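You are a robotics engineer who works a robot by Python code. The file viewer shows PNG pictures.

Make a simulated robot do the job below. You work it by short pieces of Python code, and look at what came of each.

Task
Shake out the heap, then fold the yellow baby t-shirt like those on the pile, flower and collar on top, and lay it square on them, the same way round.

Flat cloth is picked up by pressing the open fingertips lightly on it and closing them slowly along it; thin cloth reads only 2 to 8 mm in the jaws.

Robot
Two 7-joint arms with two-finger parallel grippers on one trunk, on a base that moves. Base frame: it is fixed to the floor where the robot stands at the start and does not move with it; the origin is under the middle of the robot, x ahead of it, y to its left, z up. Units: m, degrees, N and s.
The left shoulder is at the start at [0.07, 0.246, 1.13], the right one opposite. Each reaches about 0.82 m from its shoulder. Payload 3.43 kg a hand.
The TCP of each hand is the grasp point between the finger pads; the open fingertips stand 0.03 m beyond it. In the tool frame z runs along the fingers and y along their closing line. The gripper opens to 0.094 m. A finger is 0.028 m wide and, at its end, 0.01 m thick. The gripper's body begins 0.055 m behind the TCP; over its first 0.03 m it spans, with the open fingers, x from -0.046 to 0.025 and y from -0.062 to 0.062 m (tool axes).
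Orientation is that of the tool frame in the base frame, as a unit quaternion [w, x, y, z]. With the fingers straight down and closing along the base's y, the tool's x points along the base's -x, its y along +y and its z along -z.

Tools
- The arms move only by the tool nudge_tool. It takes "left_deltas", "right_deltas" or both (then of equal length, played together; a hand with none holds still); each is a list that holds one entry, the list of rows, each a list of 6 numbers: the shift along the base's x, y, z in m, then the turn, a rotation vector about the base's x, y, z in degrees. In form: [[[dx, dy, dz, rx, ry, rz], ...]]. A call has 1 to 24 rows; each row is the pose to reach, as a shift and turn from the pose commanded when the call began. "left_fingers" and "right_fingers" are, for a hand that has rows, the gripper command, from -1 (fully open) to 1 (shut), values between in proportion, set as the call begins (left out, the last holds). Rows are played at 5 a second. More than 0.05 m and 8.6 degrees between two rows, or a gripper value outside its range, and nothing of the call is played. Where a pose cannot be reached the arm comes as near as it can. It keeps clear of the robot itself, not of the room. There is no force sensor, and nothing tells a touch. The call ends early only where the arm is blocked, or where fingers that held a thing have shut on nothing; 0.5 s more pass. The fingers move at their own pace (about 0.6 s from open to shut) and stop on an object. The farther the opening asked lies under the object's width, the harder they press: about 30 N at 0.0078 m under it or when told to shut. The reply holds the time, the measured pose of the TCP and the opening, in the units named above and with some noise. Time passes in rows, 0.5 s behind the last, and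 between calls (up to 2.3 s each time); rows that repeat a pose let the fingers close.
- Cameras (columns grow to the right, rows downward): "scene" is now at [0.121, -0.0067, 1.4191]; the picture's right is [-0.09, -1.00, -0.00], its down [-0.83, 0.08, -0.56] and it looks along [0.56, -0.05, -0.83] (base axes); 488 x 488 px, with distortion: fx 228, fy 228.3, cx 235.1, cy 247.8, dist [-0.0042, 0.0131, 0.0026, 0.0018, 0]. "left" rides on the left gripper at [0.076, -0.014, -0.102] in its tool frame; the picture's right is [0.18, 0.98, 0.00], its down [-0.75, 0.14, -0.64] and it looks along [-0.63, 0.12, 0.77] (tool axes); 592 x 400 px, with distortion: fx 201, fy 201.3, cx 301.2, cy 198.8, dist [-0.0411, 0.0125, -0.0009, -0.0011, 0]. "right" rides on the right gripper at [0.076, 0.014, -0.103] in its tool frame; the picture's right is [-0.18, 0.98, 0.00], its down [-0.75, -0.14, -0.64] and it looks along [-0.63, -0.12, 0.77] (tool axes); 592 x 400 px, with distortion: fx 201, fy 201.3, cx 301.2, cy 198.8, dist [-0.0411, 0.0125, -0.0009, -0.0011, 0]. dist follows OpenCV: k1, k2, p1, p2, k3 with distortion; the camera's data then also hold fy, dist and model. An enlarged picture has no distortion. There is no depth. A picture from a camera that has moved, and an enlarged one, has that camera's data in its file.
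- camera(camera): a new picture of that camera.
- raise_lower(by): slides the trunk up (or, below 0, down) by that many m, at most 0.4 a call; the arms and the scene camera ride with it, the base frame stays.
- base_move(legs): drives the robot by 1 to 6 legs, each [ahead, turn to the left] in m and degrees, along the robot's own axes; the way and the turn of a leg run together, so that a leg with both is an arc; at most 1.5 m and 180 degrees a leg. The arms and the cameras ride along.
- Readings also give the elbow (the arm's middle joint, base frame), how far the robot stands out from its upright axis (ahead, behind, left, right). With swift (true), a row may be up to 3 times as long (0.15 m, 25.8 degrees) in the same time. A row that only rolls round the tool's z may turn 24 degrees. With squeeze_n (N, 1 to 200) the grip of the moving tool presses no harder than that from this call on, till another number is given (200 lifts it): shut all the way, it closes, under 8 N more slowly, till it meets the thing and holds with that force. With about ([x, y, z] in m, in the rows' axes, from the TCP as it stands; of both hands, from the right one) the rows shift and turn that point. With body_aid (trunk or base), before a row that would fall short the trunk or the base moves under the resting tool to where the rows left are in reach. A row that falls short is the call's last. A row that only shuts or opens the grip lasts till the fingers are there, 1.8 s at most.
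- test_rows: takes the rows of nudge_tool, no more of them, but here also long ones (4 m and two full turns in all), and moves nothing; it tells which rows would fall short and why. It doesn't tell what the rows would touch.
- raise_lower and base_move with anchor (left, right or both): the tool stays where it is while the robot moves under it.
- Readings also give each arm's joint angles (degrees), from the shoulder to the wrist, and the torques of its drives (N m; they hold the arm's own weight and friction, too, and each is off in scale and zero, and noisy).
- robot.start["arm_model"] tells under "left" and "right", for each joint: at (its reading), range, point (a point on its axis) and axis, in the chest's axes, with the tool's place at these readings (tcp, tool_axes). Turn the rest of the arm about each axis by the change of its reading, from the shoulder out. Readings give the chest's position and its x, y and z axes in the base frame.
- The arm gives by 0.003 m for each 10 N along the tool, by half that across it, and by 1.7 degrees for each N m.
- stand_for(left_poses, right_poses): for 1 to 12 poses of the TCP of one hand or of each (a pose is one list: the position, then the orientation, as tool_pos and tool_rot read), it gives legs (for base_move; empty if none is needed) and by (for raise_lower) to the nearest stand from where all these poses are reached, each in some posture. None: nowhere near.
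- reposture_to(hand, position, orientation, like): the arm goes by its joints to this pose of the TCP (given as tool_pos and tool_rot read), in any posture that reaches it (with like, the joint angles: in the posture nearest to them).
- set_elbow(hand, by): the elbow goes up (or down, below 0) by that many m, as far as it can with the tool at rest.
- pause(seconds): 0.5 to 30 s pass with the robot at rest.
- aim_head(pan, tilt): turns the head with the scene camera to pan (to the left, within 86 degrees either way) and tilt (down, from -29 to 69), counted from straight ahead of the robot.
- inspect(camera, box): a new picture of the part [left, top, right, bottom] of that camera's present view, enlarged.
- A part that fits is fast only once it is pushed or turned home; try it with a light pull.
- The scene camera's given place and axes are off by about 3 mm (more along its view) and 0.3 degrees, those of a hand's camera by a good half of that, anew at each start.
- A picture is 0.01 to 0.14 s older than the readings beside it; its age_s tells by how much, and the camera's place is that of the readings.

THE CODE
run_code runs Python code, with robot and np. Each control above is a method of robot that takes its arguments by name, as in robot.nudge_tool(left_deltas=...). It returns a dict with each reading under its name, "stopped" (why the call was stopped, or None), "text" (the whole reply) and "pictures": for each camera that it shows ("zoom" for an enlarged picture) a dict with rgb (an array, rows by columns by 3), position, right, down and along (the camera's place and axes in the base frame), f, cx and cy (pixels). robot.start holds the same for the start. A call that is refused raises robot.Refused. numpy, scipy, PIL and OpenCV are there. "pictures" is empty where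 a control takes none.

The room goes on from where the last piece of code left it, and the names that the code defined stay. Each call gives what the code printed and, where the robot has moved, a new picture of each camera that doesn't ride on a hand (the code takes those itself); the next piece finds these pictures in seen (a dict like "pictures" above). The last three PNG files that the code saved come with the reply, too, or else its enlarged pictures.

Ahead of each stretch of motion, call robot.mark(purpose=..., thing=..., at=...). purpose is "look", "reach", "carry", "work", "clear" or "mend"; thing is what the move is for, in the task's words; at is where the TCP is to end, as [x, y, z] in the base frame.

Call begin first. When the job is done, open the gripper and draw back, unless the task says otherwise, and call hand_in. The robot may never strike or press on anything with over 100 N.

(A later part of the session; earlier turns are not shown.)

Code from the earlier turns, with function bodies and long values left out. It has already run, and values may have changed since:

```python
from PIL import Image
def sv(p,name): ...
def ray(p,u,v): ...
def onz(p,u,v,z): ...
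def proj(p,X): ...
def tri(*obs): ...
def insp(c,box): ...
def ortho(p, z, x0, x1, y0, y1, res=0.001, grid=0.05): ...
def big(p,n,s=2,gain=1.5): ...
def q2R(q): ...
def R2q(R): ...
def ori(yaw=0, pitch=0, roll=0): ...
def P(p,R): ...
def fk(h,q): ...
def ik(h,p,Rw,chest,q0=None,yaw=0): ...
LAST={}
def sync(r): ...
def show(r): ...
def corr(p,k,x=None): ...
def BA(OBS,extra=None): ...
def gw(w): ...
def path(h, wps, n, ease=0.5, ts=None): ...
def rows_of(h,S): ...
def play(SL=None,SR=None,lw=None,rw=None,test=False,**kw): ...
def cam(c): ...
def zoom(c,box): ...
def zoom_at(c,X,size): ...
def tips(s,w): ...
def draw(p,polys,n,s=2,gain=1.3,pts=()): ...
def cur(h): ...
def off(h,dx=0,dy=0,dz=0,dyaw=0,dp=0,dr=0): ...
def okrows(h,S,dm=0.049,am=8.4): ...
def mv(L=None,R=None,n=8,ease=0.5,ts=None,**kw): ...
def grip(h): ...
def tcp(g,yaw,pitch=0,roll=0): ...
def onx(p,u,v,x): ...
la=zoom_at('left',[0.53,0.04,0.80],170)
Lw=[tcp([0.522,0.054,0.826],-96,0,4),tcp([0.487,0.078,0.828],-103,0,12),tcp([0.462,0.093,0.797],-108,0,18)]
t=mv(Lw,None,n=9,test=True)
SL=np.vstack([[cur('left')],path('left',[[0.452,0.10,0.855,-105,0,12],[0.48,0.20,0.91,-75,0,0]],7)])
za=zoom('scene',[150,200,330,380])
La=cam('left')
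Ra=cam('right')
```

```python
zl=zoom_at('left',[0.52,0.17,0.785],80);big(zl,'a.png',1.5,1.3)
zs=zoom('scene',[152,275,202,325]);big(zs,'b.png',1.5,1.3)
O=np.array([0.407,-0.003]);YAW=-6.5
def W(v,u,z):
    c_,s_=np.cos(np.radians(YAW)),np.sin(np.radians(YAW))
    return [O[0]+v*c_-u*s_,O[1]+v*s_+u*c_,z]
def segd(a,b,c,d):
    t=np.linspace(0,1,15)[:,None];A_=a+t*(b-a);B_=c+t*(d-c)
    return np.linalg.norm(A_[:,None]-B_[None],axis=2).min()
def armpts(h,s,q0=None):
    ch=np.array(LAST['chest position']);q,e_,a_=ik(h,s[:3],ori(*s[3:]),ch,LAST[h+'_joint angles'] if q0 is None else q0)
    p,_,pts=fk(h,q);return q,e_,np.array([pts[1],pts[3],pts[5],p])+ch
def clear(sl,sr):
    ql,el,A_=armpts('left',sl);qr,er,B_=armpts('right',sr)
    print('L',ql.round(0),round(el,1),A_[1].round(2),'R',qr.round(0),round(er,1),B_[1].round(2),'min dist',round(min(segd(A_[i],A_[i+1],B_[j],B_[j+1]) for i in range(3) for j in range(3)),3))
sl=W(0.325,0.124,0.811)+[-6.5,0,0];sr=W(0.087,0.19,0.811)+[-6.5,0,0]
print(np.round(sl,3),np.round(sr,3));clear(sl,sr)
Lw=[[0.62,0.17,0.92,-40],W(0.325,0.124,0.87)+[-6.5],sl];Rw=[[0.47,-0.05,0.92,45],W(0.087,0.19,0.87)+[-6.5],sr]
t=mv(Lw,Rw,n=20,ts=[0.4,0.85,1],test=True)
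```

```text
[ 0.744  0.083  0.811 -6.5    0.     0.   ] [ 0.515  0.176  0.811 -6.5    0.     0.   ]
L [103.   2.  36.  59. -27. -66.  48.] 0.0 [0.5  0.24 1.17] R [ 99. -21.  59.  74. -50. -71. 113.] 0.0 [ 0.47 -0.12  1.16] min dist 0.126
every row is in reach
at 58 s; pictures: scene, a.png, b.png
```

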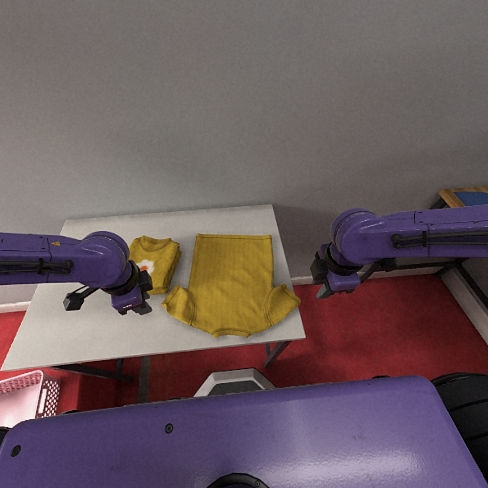

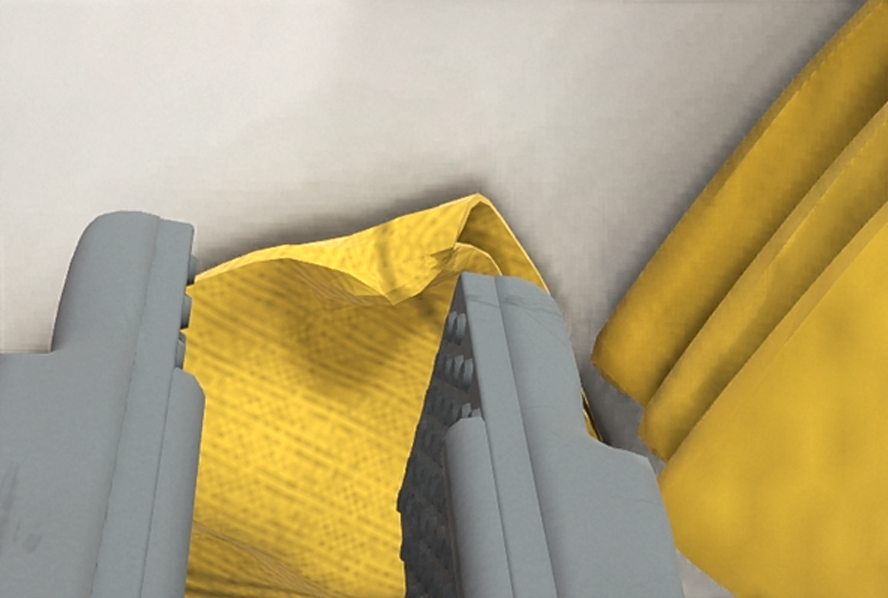

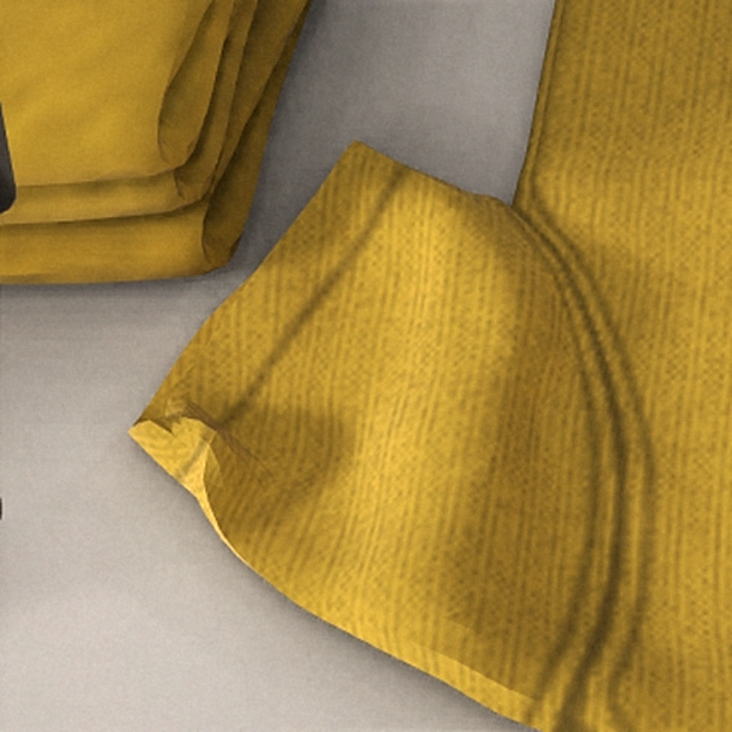

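```python
Lw=[[0.63,0.16,0.915,-38],W(0.325,0.124,0.855)+[-6.5]];Rw=[[0.47,-0.04,0.91,45],W(0.087,0.192,0.855)+[-6.5]]
SL=path('left',Lw,16,0.4,[0.45,1]);SR=path('right',Rw,16,0.4,[0.5,1])
for i in(3,7,11,15):clear(SL[i],SR[i])
robot.mark(purpose='reach',thing='left hem corner and left sleeve of the yellow baby t-shirt',at=Lw[-1][:3])
play(SL,SR,lw=0.036,rw=0.036)
la=zoom_at('left',W(0.325,0.124,0.785),150);ra=zoom_at('right',W(0.087,0.19,0.785),150)
draw(la,tips(W(0.325,0.124,0.811)+[-6.5],0.036),'a.png',1.5);draw(ra,tips(W(0.087,0.192,0.811)+[-6.5],0.036),'b.png',1.5)
```

```text
L [140.  33.  30. 123. -46. -59.  16.] 0.0 [0.39 0.39 1.31] R [148.  32.  33. 139. -50. -56.  16.] 0.0 [ 0.37 -0.39  1.33] min dist 0.347
L [131.  22.  33. 101. -34. -62.  28.] 0.0 [0.43 0.34 1.29] R [145.   4.  43. 127. -35. -43.  42.] 0.0 [ 0.4  -0.24  1.36] min dist 0.26
L [119.  11.  35.  80. -27. -65.  40.] 0.0 [0.47 0.28 1.25] R [140. -20.  47. 104. -16. -44.  65.] 0.0 [ 0.4  -0.13  1.32] min dist 0.179
L [109.   3.  37.  63. -24. -69.  49.] 0.0 [0.49 0.24 1.2 ] R [107. -21.  60.  76. -42. -72. 112.] 0.0 [ 0.46 -0.12  1.19] min dist 0.118
t 63.1 stopped None
left [0.7448, 0.083, 0.8549] ypr [-6.7 -0.   0.2] w 0.0355 err [ 0.0009 -0.0004 -0.0001] q [110.1, 0.9, 33.2, 62.6, -19.6, -67.6, 46.5] tq [20.07, 0.52, 2.34, -5.62, -0.19, 0.42, -0.09]
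right [0.5156, 0.1783, 0.8547] ypr [-6.5 -0.   0. ] w 0.0355 err [ 0.0004  0.0004 -0.0003] q [101.0, -17.9, 66.1, 75.9, -49.5, -79.1, 116.8] tq [13.43, 2.21, 5.94, -3.08, -0.06, -0.24, 0.01]
at 63 s; pictures: scene, a.png, b.png
```

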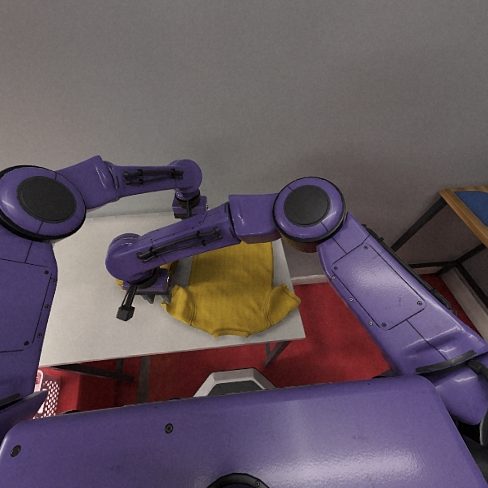

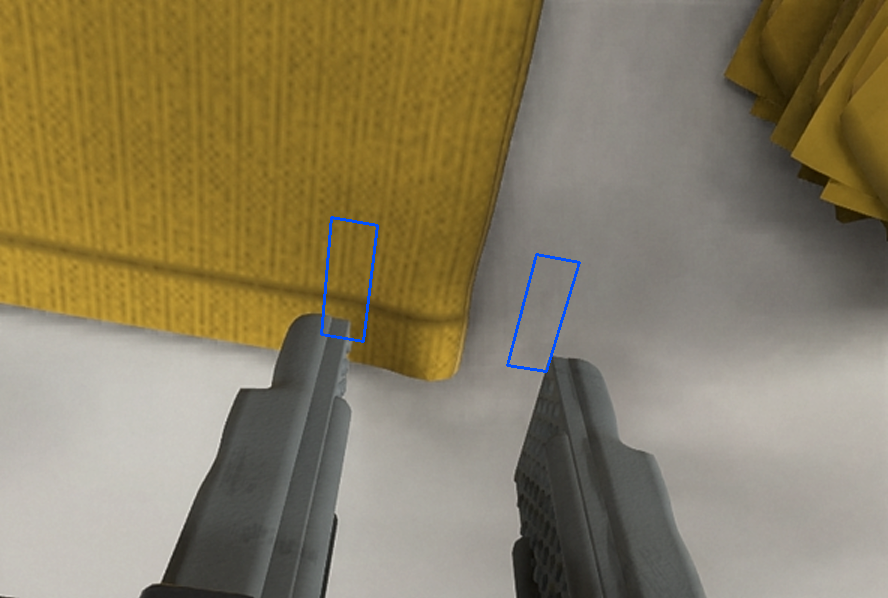

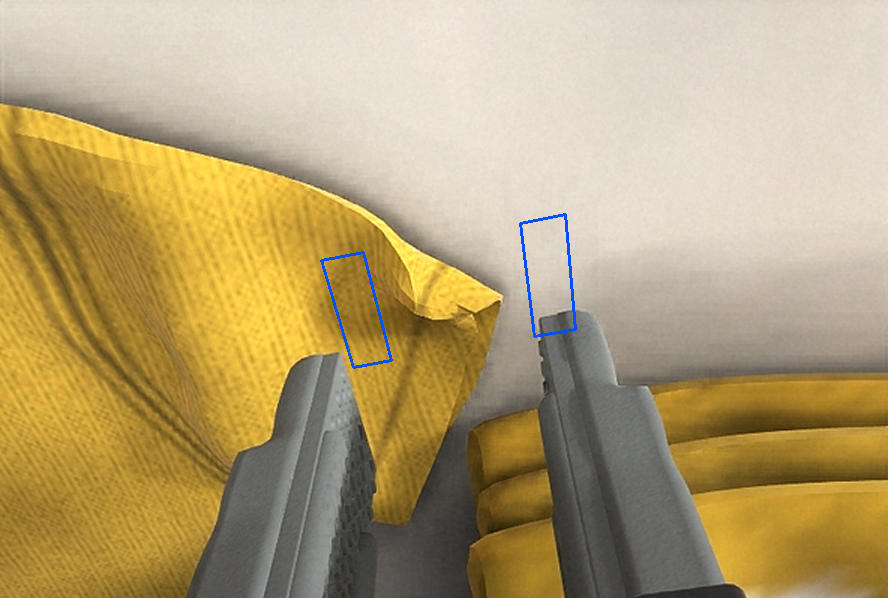

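```python
mv([W(0.325,0.124,0.811)+[-6.5]],[W(0.087,0.193,0.811)+[-6.5]],n=4,ease=0.8)
robot.mark(purpose='work',thing='pinch the left side of the yellow baby t-shirt',at=W(0.325,0.117,0.811))
SL=np.array([W(0.325,0.117,0.811)+[-6.5,0,0]]*5);SR=np.array([W(0.087,0.186,0.811)+[-6.5,0,0]]*5)
play(SL,SR,lw=0,rw=0,squeeze_n=20)
la=zoom_at('left',W(0.325,0.124,0.785),190);ra=zoom_at('right',W(0.087,0.19,0.785),190)
big(la,'a.png',1.5,1.3);big(ra,'b.png',1.5,1.3)
```

```text
t 64.5 stopped None
left [0.7448, 0.0837, 0.8127] ypr [-6.7  0.1  0.1] w 0.0355 err [0.0009 0.0003 0.0017] q [104.3, -0.5, 31.7, 59.0, -21.4, -63.8, 44.6] tq [17.68, -0.12, 2.01, -4.7, 0.01, 0.25, -0.1]
right [0.5157, 0.1786, 0.8118] ypr [-6.4  0.2 -0.1] w 0.0355 err [ 0.0004 -0.0003  0.0008] q [95.2, -19.7, 62.7, 72.5, -54.4, -75.8, 115.5] tq [11.37, 0.46, 5.23, -2.26, 0.07, -0.09, -0.09]
t 65.9 stopped None
left [0.744, 0.0758, 0.8128] ypr [-6.3  0.1  0.2] w 0.0026 err [ 0.0008 -0.0007  0.0018] q [104.1, -1.6, 31.7, 58.3, -20.8, -64.2, 45.6] tq [18.26, 0.95, 1.43, -4.65, -0.3, 0.18, -0.15]
right [0.5147, 0.1721, 0.8121] ypr [-6.4  0.1 -0.1] w 0.0026 err [0.0002 0.0001 0.0011] q [96.0, -18.7, 62.4, 74.4, -54.3, -75.1, 115.6] tq [12.77, 1.44, 5.36, -2.34, -0.05, -0.01, 0.0]
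at 66 s; pictures: scene, a.png, b.png
```

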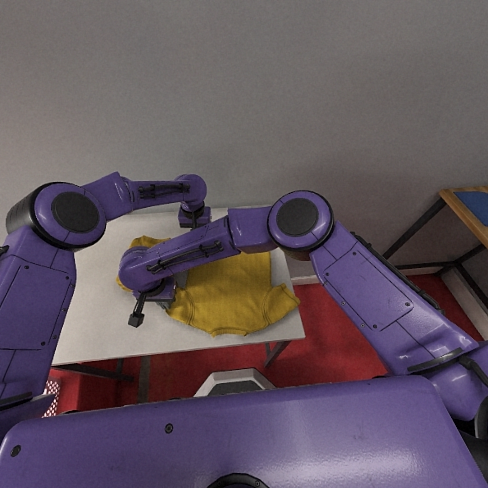

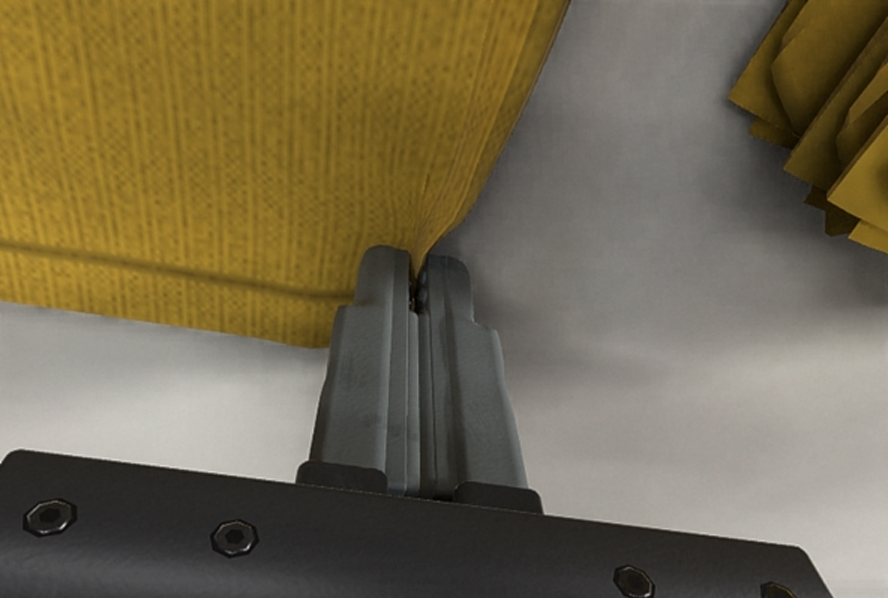

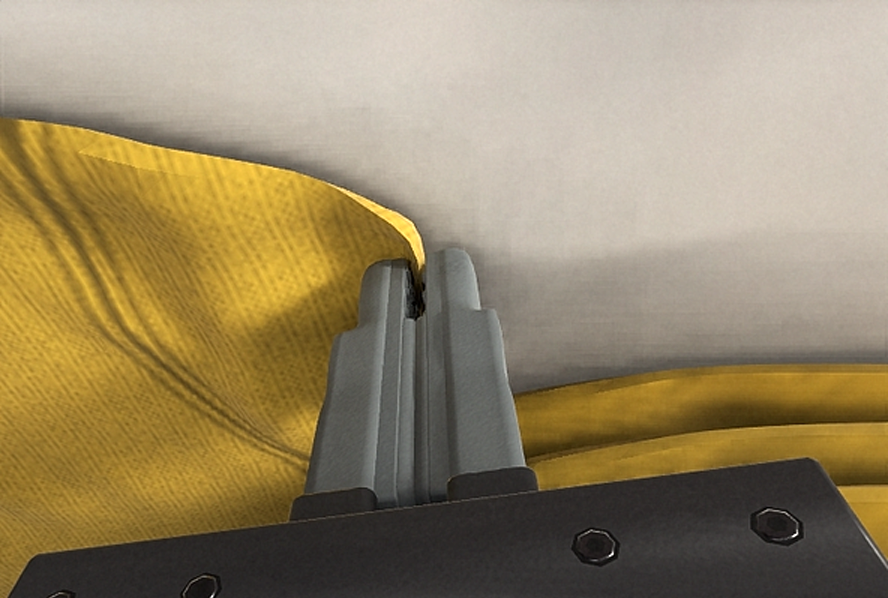

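```python
def tip(g,yaw,pitch=0,roll=0): return list(np.array(g)-ori(yaw,pitch,roll).apply([0,0,0.03]))+[yaw,pitch,roll]
T=0.780
Lw=[tip(W(0.325,0.103,T+0.019),-6.5,2,3),tip(W(0.325,0.073,T+0.038),-6.5,6,12),tip(W(0.325,0.053,T+0.031),-6.5,10,22),tip(W(0.325,0.044,T+0.017),-6.5,12,30)]
Rw=[tip(W(0.087,0.152,T+0.05),-6.5,0,8),tip(W(0.087,0.075,T+0.098),-6.5,0,20),tip(W(0.087,0.008,T+0.066),-6.5,0,35),tip(W(0.087,-0.025,T+0.02),-6.5,0,45)]
ts=[0.24,0.52,0.78,1]
SL=path('left',Lw,14,0.5,ts);SR=path('right',Rw,14,0.5,ts)
for i in(1,3,5,8,13):clear(SL[i],SR[i])
t=play(SL,SR,test=True)
if 'every row' in t['text']:
    robot.mark(purpose='work',thing='fold the left side of the yellow baby t-shirt',at=Rw[-1][:3])
    play(SL,SR)
    za=zoom('scene',[150,200,330,380]);big(za,'a.png',2,1.3)
    La=cam('left');Ra=cam('right');Image.fromarray(np.vstack([La['rgb'],Ra['rgb']])).resize((888,1200)).save('h.png')
```

```text
L [105.  -2.  31.  60. -21. -64.  47.] 0.0 [0.49 0.22 1.18] R [ 99. -13.  64.  82. -57. -72. 117.] 0.0 [ 0.48 -0.15  1.16] min dist 0.121
L [108.  -5.  31.  61. -22. -64.  50.] 0.0 [0.49 0.21 1.19] R [103.  -4.  66.  94. -61. -67. 118.] 0.0 [ 0.49 -0.2   1.18] min dist 0.117
L [110. -10.  29.  61. -23. -65.  56.] 0.0 [0.48 0.18 1.2 ] R [106.  11.  69. 110. -67. -62. 119.] 0.0 [ 0.49 -0.28  1.2 ] min dist 0.124
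L [110. -21.  25.  56. -24. -70.  66.] 0.0 [0.47 0.13 1.19] R [100.  38.  67. 129. -85. -50. 112.] 0.0 [ 0.45 -0.4   1.16] min dist 0.168
L [ 92. -21.  43.  41. -50. -95.  86.] 0.0 [0.47 0.12 1.12] R [ 86.  58.  59. 130. -97. -25.  81.] 0.0 [ 0.38 -0.48  1.1 ] min dist 0.212
every row is in reach
t 70.4 stopped None
left [0.7285, -0.0105, 0.8223] ypr [-6.6 12.  30.1] w 0.0026 err [ 0.0007 -0.0001 -0.0001] q [85.7, -15.9, 61.4, 41.7, -66.7, -104.4, 90.9] tq [18.47, -1.98, 3.03, -3.33, -0.7, -0.08, -0.1]
right [0.4891, -0.059, 0.8207] ypr [-6.4 -0.  44.8] w 0.003 err [ 0.0009 -0.0002 -0.0005] q [90.3, 57.0, 55.0, 130.1, -97.9, -22.8, 82.5] tq [9.48, -0.52, 5.48, 2.04, 0.01, 0.47, -0.02]
at 70 s; pictures: scene, a.png, h.png
```

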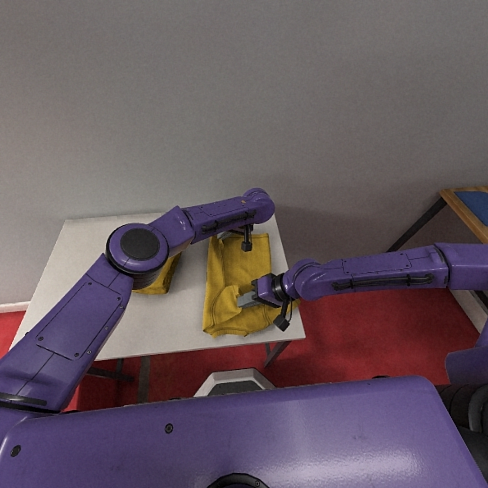

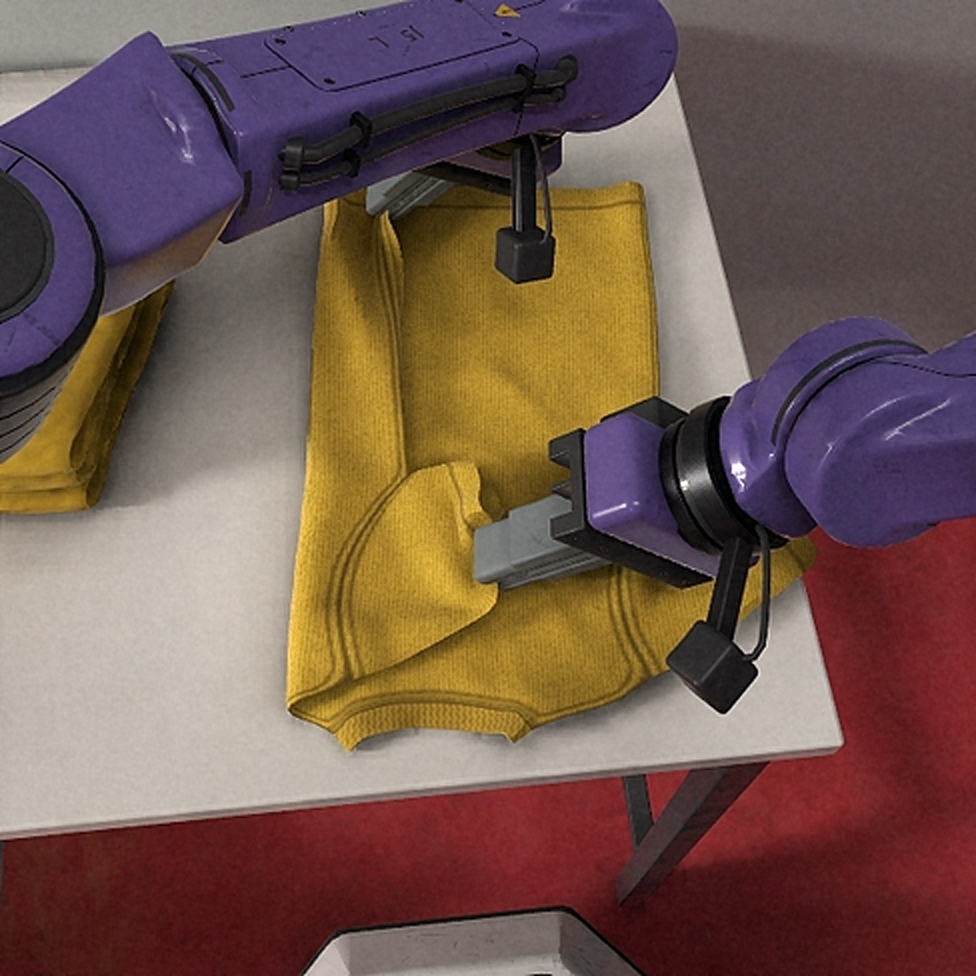

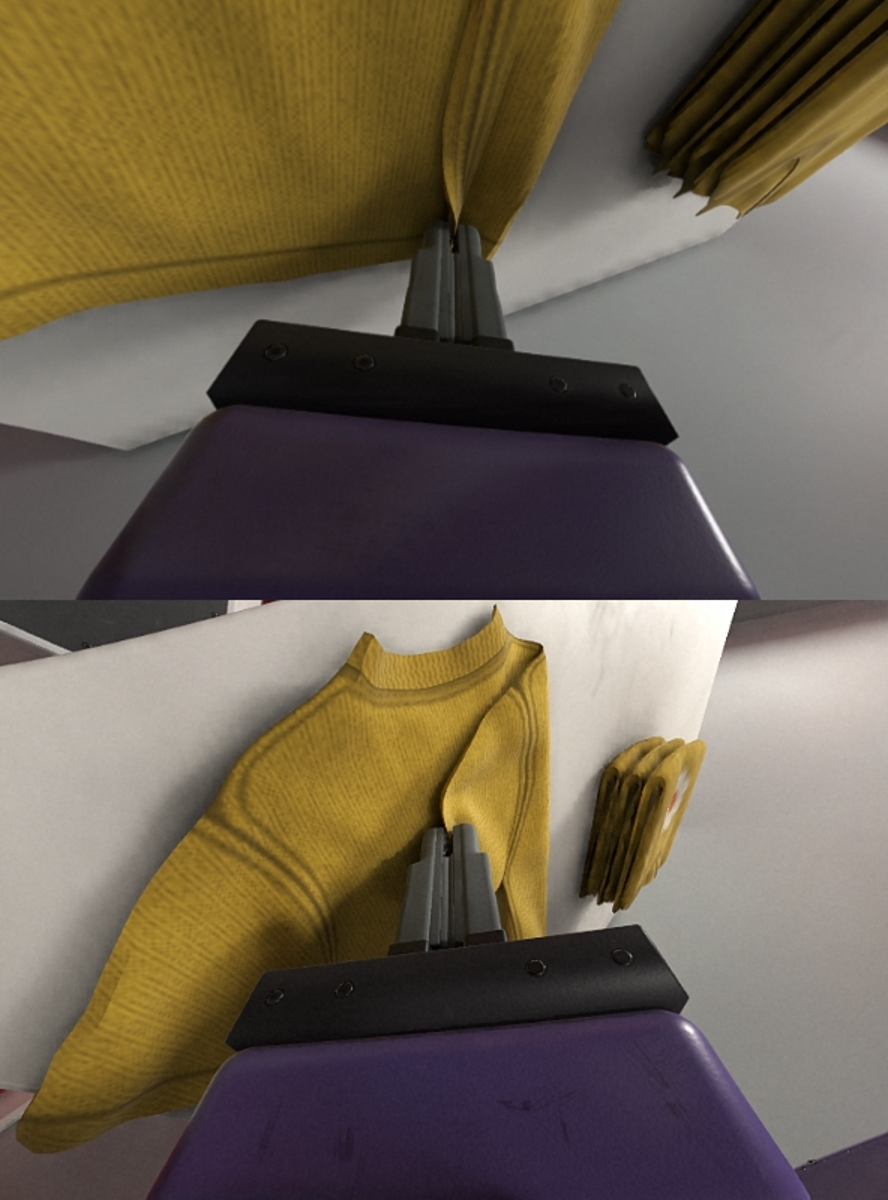

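```python
sv({'rgb':ortho(za,0.786,0.38,0.80,-0.25,0.15,0.0005)},'b.png')
def VU(X):
    c_,s_=np.cos(np.radians(YAW)),np.sin(np.radians(YAW));d_=np.array(X[:2])-O
    return np.round([d_[0]*c_+d_[1]*s_,-d_[0]*s_+d_[1]*c_],4)
for nm,uv in dict(neckL=(350,751),neckR=(515,743),fold0=(287,705),fold1=(303,500),fold2=(314,320),fold3=(326,205),hemR=(641,185),sideR=(659,380),slvR=(815,552)).items():
    X=onz(za,uv[0]/2,uv[1]/2,0.786);print(nm,X.round(3),VU(X))
```

```text
neckL [0.409 0.039 0.786] [-0.0027  0.0416]
neckR [ 0.405 -0.042  0.786] [ 0.0024 -0.0387]
fold0 [0.434 0.069 0.786] [0.0185 0.0744]
fold1 [0.542 0.058 0.786] [0.1272 0.0762]
fold2 [0.657 0.049 0.786] [0.2422 0.08  ]
fold3 [0.742 0.039 0.786] [0.3279 0.0797]
hemR [ 0.738 -0.163  0.786] [ 0.3467 -0.1218]
sideR [ 0.596 -0.149  0.786] [ 0.2045 -0.1232]
slvR [ 0.486 -0.212  0.786] [ 0.102  -0.1986]
at 70 s; pictures: b.png
```

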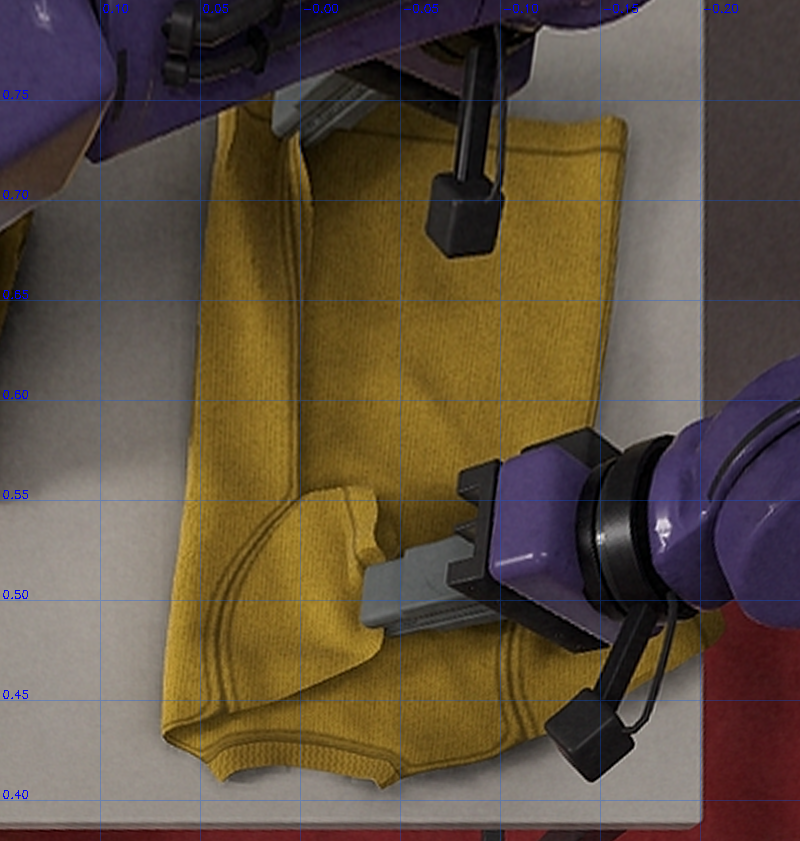

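```python
robot.mark(purpose='clear',thing='left flap of the yellow baby t-shirt',at=[0.62,0.03,0.92])
SL=np.vstack([[cur('left')],path('left',[tip(W(0.322,0.018,T+0.05),-6.5,10,25),[0.62,0.04,0.92,-6.5,0,5]],9,0.5,[0.35,1])])
SR=np.vstack([[cur('right')],path('right',[tip(W(0.087,-0.065,T+0.052),-6.5,0,42),[0.58,-0.23,0.90,-6.5,0,10]],9,0.5,[0.35,1])])
print(okrows('left',SL),okrows('right',SR))
t=play(SL,SR,test=True)
if 'every row' in t['text']:
    play(SL,SR,lw=0.02,rw=0.02)
    za=zoom('scene',[150,200,330,380]);big(za,'a.png',2,1.3)
    La=cam('left');Ra=cam('right');Image.fromarray(np.vstack([La['rgb'],Ra['rgb']])).resize((888,1200)).save('h.png')
```

```text
True True
every row is in reach
t 73.9 stopped None
left [0.6208, 0.0401, 0.92] ypr [-6.5 -0.1  5.1] w 0.0204 err [ 0.0008  0.0001 -0.    ] q [100.6, 21.5, 74.9, 95.3, -52.5, -99.5, 96.0] tq [17.66, -0.21, 7.21, -1.82, -0.06, 0.2, -0.06]
right [0.5807, -0.2303, 0.8998] ypr [-6.4  0.   9.9] w 0.02 err [ 0.0007 -0.0003 -0.0002] q [116.2, 63.6, 53.5, 119.2, -58.6, -77.0, 77.4] tq [11.72, -2.95, 6.8, -0.76, 0.06, -0.02, 0.0]
at 74 s; pictures: scene, a.png, h.png
```

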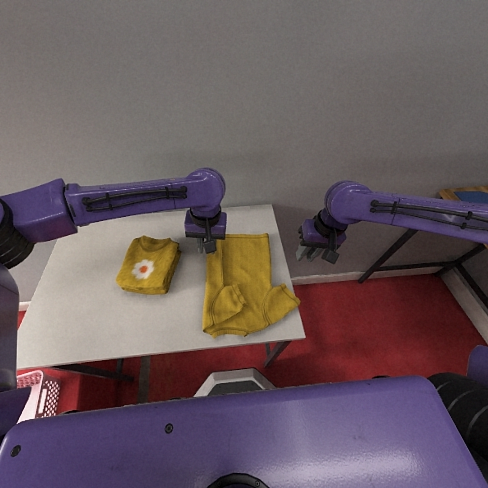

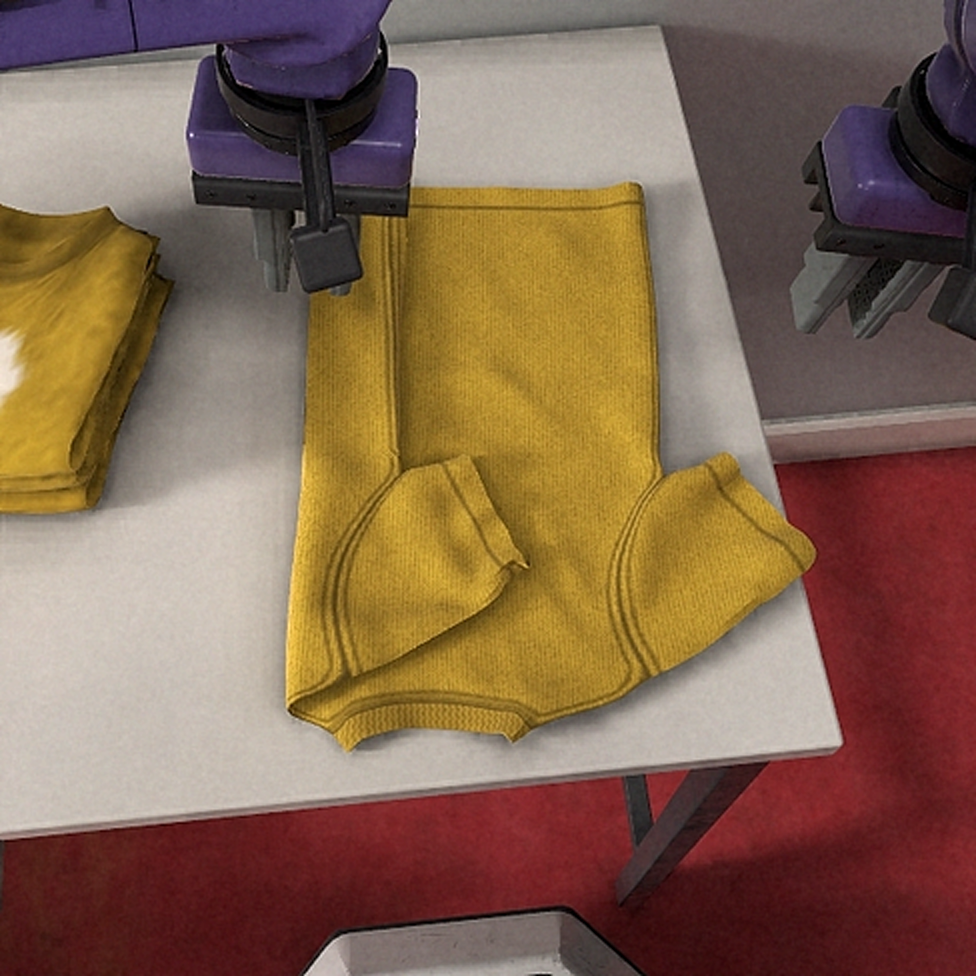

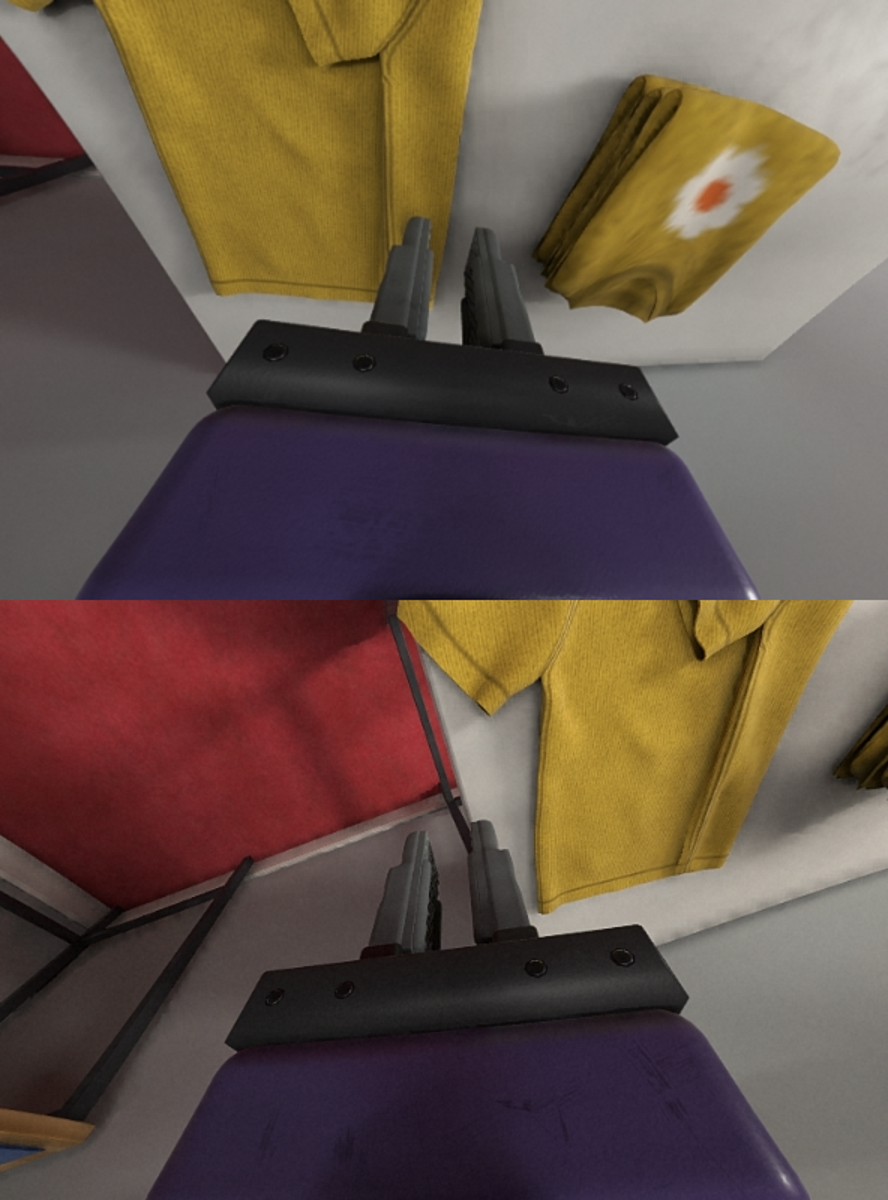

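```python
O=np.array([0.407,-0.0015]);YAW=-5.4
for nm,uv in dict(neckL=(350,751),neckR=(515,743),fold0=(286,705),fold1=(300,480),fold2=(308,300),hemR=(641,185),sideR=(659,380),slvR=(816,556),slvRu=(735,457),shR=(648,681)).items():
    X=onz(za,uv[0]/2,uv[1]/2,0.786);print(nm,X.round(3),VU(X))
print('hem fold',VU(onz(Ra,724/1.5,(868-600)/1.5,0.788)))
Lw=[[0.54,-0.06,0.905,YAW,0,0],W(0.10,-0.191,0.855)+[YAW]];Rw=[[0.68,-0.19,0.885,YAW,0,4],W(0.326,-0.124,0.855)+[YAW]]
SL=path('left',Lw,10,0.5,[0.5,1]);SR=path('right',Rw,10,0.5,[0.5,1])
for i in(3,6,9):clear(SL[i],SR[i])
t=play(SL,SR,test=True)
if 'every row' in t['text']:
    robot.mark(purpose='reach',thing='right sleeve and right hem corner of the yellow baby t-shirt',at=Lw[-1][:3])
    play(SL,SR,lw=0.036,rw=0.036)
    ra=zoom_at('right',W(0.325,-0.124,0.785),150);la=zoom_at('left',W(0.1,-0.19,0.785),150)
    draw(ra,tips(W(0.326,-0.124,0.811)+[YAW],0.036),'a.png',1.5);draw(la,tips(W(0.10,-0.191,0.811)+[YAW],0.036),'b.png',1.5)
```

```text
neckL [0.409 0.039 0.786] [-0.0015  0.0401]
neckR [ 0.405 -0.042  0.786] [ 0.002  -0.0403]
fold0 [0.434 0.069 0.786] [0.0203 0.073 ]
fold1 [0.554 0.06  0.786] [0.1409 0.0748]
fold2 [0.672 0.052 0.786] [0.2584 0.0784]
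hemR [ 0.738 -0.164  0.786] [ 0.345  -0.1301]
sideR [ 0.597 -0.149  0.786] [ 0.2026 -0.1288]
slvR [ 0.484 -0.212  0.786] [ 0.0964 -0.2025]
slvRu [ 0.544 -0.182  0.786] [ 0.1538 -0.1667]
shR [ 0.428 -0.112  0.786] [ 0.0315 -0.1078]
hem fold [0.3516 0.0787]
L [100.  14.  76. 101. -55. -93. 107.] 0.0 [0.5  0.29 1.17] R [109.  45.  58.  98. -53. -78.  74.] 0.0 [ 0.43 -0.43  1.19] min dist 0.199
L [ 97.  -3.  76.  91. -57. -90. 114.] 0.0 [0.5  0.2  1.16] R [104.  33.  59.  84. -51. -80.  73.] 0.0 [ 0.46 -0.38  1.18] min dist 0.169
L [ 92. -19.  74.  74. -58. -89. 114.] 0.0 [0.47 0.12 1.13] R [101.  27.  60.  78. -52. -80.  73.] 0.0 [ 0.48 -0.36  1.16] min dist 0.135
every row is in reach
t 76.7 stopped None
left [0.4893, -0.201, 0.8545] ypr [-5.4 -0.1  0.2] w 0.0366 err [ 0.0007  0.0001 -0.0005] q [91.5, -19.2, 74.9, 74.4, -57.6, -90.0, 113.9] tq [13.89, -1.06, 6.24, -1.57, -0.01, 0.23, -0.1]
right [0.7208, -0.1557, 0.8542] ypr [-5.5  0.1  0. ] w 0.0359 err [ 0.0009 -0.0001 -0.0008] q [101.3, 26.9, 58.9, 77.7, -50.9, -79.7, 72.9] tq [17.22, 0.51, 6.82, -2.81, 0.04, -0.09, -0.08]
at 77 s; pictures: scene, a.png, b.png
```

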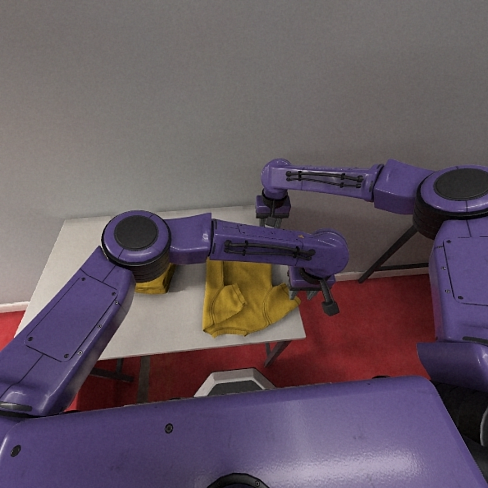

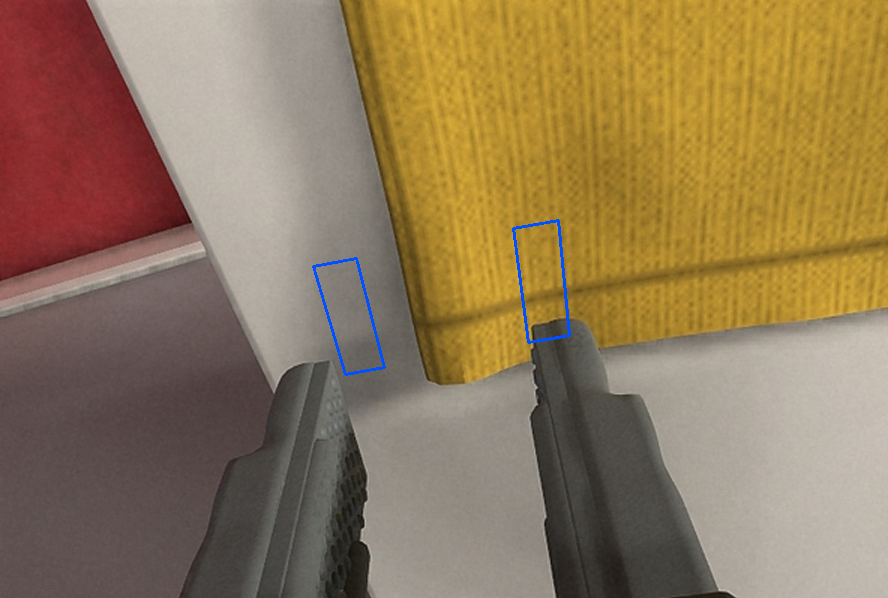

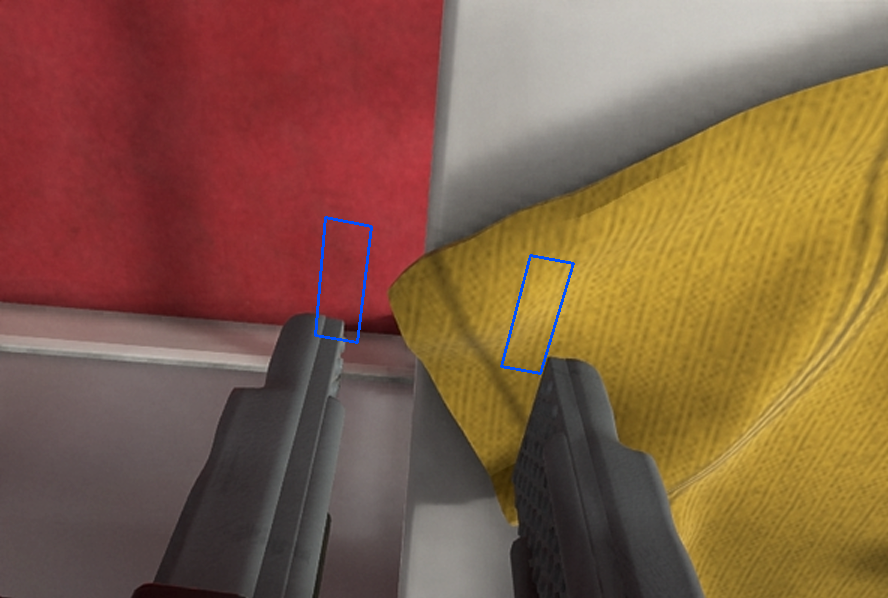

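```python
mv([W(0.098,-0.192,0.8115)+[YAW]],[W(0.326,-0.124,0.811)+[YAW]],n=4,ease=0.8)
robot.mark(purpose='work',thing='pinch the right side of the yellow baby t-shirt',at=W(0.098,-0.178,0.8115))
SL=np.array([W(0.098,u,0.8115)+[YAW,0,0] for u in(-0.183,-0.178,-0.178,-0.178,-0.178)]);SR=np.array([W(0.326,u,0.811)+[YAW,0,0] for u in(-0.117,-0.113,-0.113,-0.113,-0.113)])
play(SL,SR,lw=0,rw=0,squeeze_n=7)
ra=zoom_at('right',W(0.325,-0.124,0.785),190);la=zoom_at('left',W(0.1,-0.18,0.785),190)
big(ra,'a.png',1.5,1.3);big(la,'b.png',1.5,1.3)
```

```text
t 78.1 stopped None
left [0.4874, -0.2019, 0.8124] ypr [-5.4 -0.   0.3] w 0.0366 err [ 0.0009 -0.      0.0009] q [85.5, -20.8, 71.4, 70.9, -63.2, -86.5, 111.9] tq [12.3, -1.78, 4.75, -0.99, -0.03, 0.34, -0.04]
right [0.72, -0.1558, 0.8117] ypr [-5.5  0.2  0.1] w 0.0359 err [ 0.0001 -0.0002  0.0007] q [96.6, 24.9, 57.0, 74.6, -54.3, -73.9, 70.4] tq [16.02, 0.18, 4.83, -1.69, 0.01, -0.19, -0.03]
t 79.9 stopped None
left [0.4885, -0.1877, 0.8127] ypr [-5.4 -0.1  0.2] w 0.0129 err [0.0007 0.0002 0.0012] q [86.9, -18.0, 70.9, 75.0, -63.2, -85.4, 112.5] tq [12.85, -1.69, 6.19, -1.18, -0.22, 0.32, -0.15]
right [0.7215, -0.1445, 0.8118] ypr [-5.5  0.2  0.2] w 0.0122 err [0.0006 0.0002 0.0008] q [95.8, 23.7, 58.2, 73.6, -54.4, -74.7, 71.4] tq [16.28, 0.35, 5.83, -2.12, -0.06, -0.23, -0.13]
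at 80 s; pictures: scene, a.png, b.png
```

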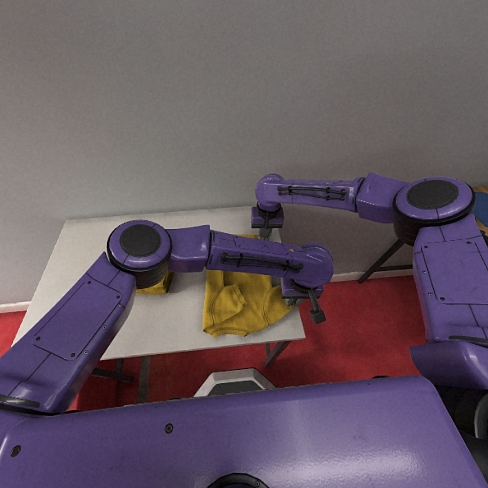

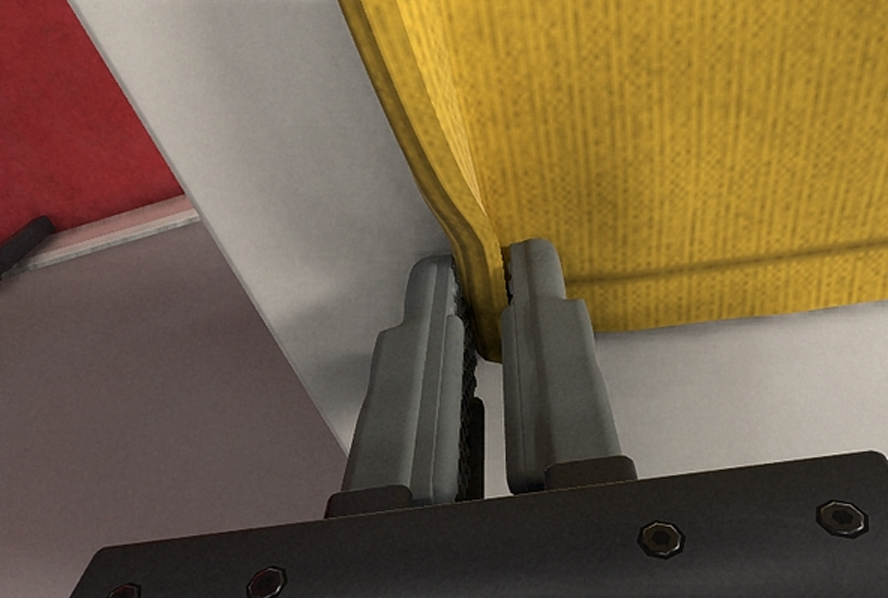

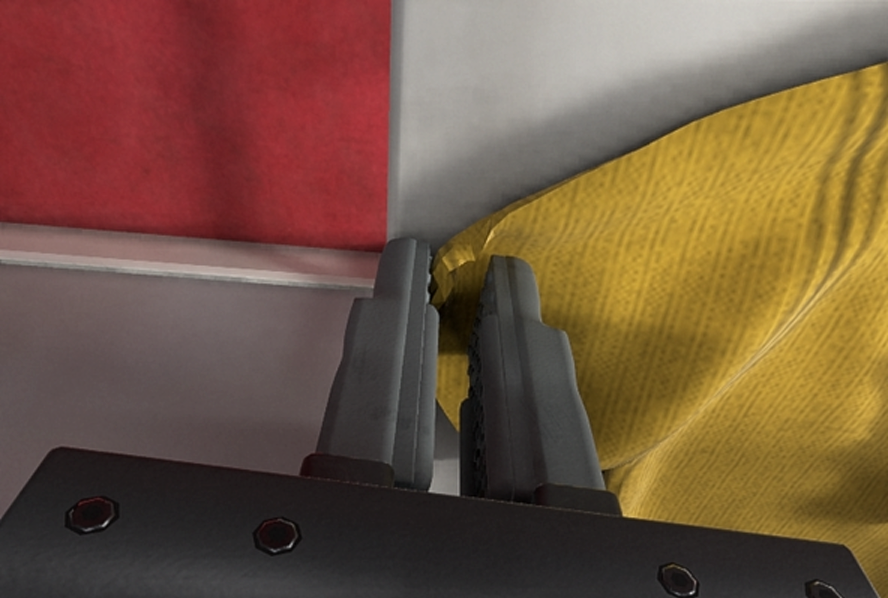

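```python
play(np.array([cur('left')]*2),np.array([cur('right')]*2),lw=0,rw=0,squeeze_n=20)
ra=zoom_at('right',W(0.325,-0.124,0.785),190);la=zoom_at('left',W(0.1,-0.18,0.785),190)
big(ra,'a.png',1.2,1.3);big(la,'b.png',1.2,1.3)
za=zoom('scene',[150,200,330,380])
sv({'rgb':ortho(za,0.786,0.38,0.80,-0.25,0.15,0.0005)},'c.png')
```

```text
t 81.1 stopped None
left [0.4888, -0.1878, 0.8127] ypr [-5.4  0.1 -0.1] w 0.003 err [0.001  0.0001 0.0012] q [87.0, -17.7, 70.8, 75.4, -63.6, -84.8, 112.5] tq [12.74, -0.95, 5.68, -0.77, -0.14, 0.36, -0.05]
right [0.7213, -0.1442, 0.8119] ypr [-5.5  0.3  0. ] w 0.0026 err [0.0004 0.0005 0.0009] q [96.0, 23.5, 58.0, 73.7, -54.5, -74.7, 71.6] tq [16.91, -0.34, 5.15, -1.95, -0.08, -0.19, -0.01]
at 81 s; pictures: scene, a.png, b.png, c.png
```

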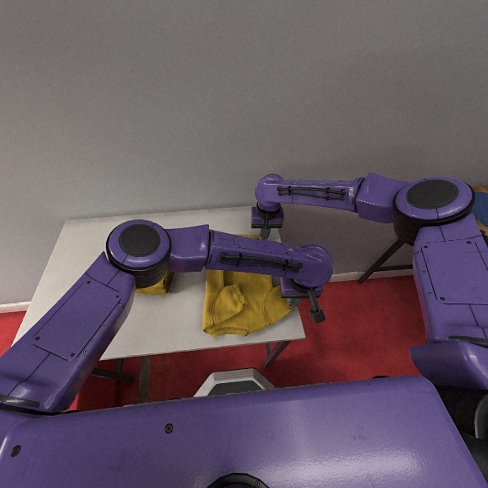

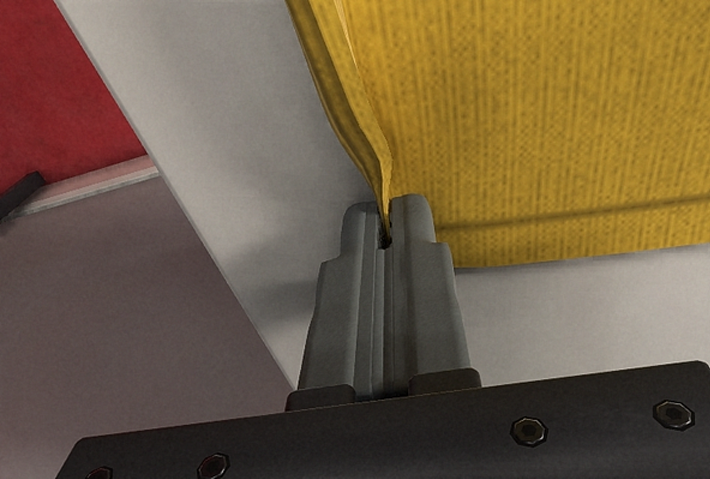

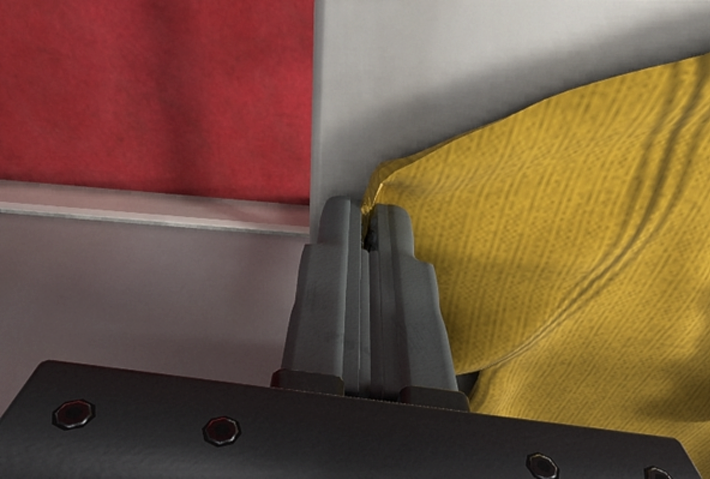

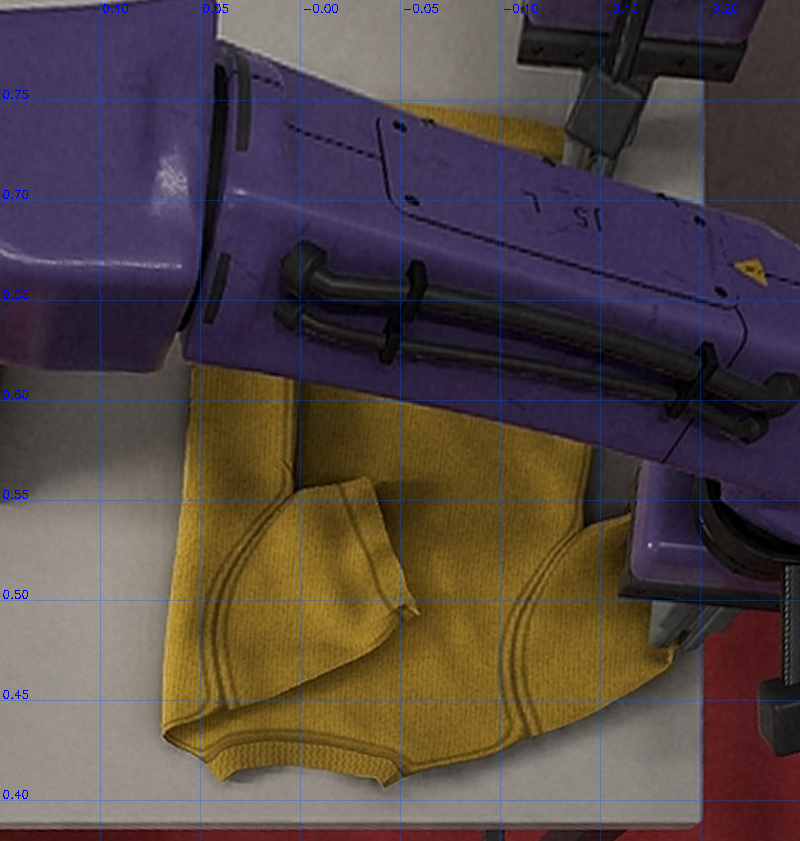

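```python
Rw=[tip(W(0.326,-0.099,T+0.019),YAW,2,-3),tip(W(0.326,-0.066,T+0.039),YAW,6,-13),tip(W(0.326,-0.043,T+0.032),YAW,8,-24),tip(W(0.326,-0.033,T+0.016),YAW,8,-33)]
Lw=[tip(W(0.098,-0.148,T+0.05),YAW,0,-8),tip(W(0.098,-0.072,T+0.098),YAW,0,-20),tip(W(0.098,-0.004,T+0.07),YAW,0,-35),tip(W(0.098,0.029,T+0.027),YAW,0,-45)]
ts=[0.24,0.52,0.78,1]
SL=path('left',Lw,14,0.5,ts);SR=path('right',Rw,14,0.5,ts)
for i in(1,3,5,8,13):clear(SL[i],SR[i])
t=play(SL,SR,test=True)
if 'every row' in t['text']:
    robot.mark(purpose='work',thing='fold the right side of the yellow baby t-shirt',at=Lw[-1][:3])
    play(SL,SR)
    za=zoom('scene',[150,200,330,380]);big(za,'a.png',2,1.3)
    sv({'rgb':ortho(za,0.786,0.38,0.80,-0.25,0.15,0.0005)},'c.png')
    La=cam('left');Ra=cam('right');Image.fromarray(np.vstack([La['rgb'],Ra['rgb']])).resize((888,1200)).save('h.png')
```

```text
L [ 89. -13.  73.  82. -64. -83. 113.] 0.0 [0.49 0.15 1.12] R [ 97.  23.  58.  74. -54. -75.  73.] 0.0 [ 0.49 -0.34  1.15] min dist 0.144
L [ 91.  -4.  76.  92. -67. -80. 113.] 0.0 [0.5  0.2  1.13] R [ 99.  20.  57.  75. -55. -77.  76.] 0.0 [ 0.49 -0.32  1.16] min dist 0.15
L [ 92.  11.  80. 106. -69. -77. 111.] 0.0 [0.5  0.27 1.14] R [101.  14.  55.  73. -54. -81.  83.] 0.0 [ 0.49 -0.29  1.17] min dist 0.162
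L [ 85.  37.  82. 122. -77. -64.  96.] 0.0 [0.46 0.4  1.1 ] R [100.   1.  52.  64. -52. -90.  91.] 0.0 [ 0.5  -0.23  1.16] min dist 0.185
L [ 69.  55.  82. 121. -73. -43.  58.] 0.0 [0.39 0.47 1.06] R [  89.  -15.   49.   40.  -48. -107.   95.] 0.0 [ 0.48 -0.15  1.11] min dist 0.207
every row is in reach
t 84.5 stopped None
left [0.5107, 0.0394, 0.8279] ypr [ -5.1  -0.  -44.8] w 0.003 err [ 0.0014  0.0001 -0.0003] q [66.9, 54.8, 84.6, 120.9, -73.8, -44.6, 59.5] tq [11.84, 1.02, 6.29, 2.37, 0.21, 0.92, 0.0]
right [0.7275, -0.0482, 0.8205] ypr [ -5.3   8.  -33.1] w 0.0026 err [ 0.001   0.0002 -0.0004] q [90.1, -15.5, 45.9, 39.6, -45.6, -105.5, 93.9] tq [17.33, -0.11, 2.48, -4.94, -0.44, -0.62, -0.08]
at 85 s; pictures: scene, a.png, c.png, h.png
```

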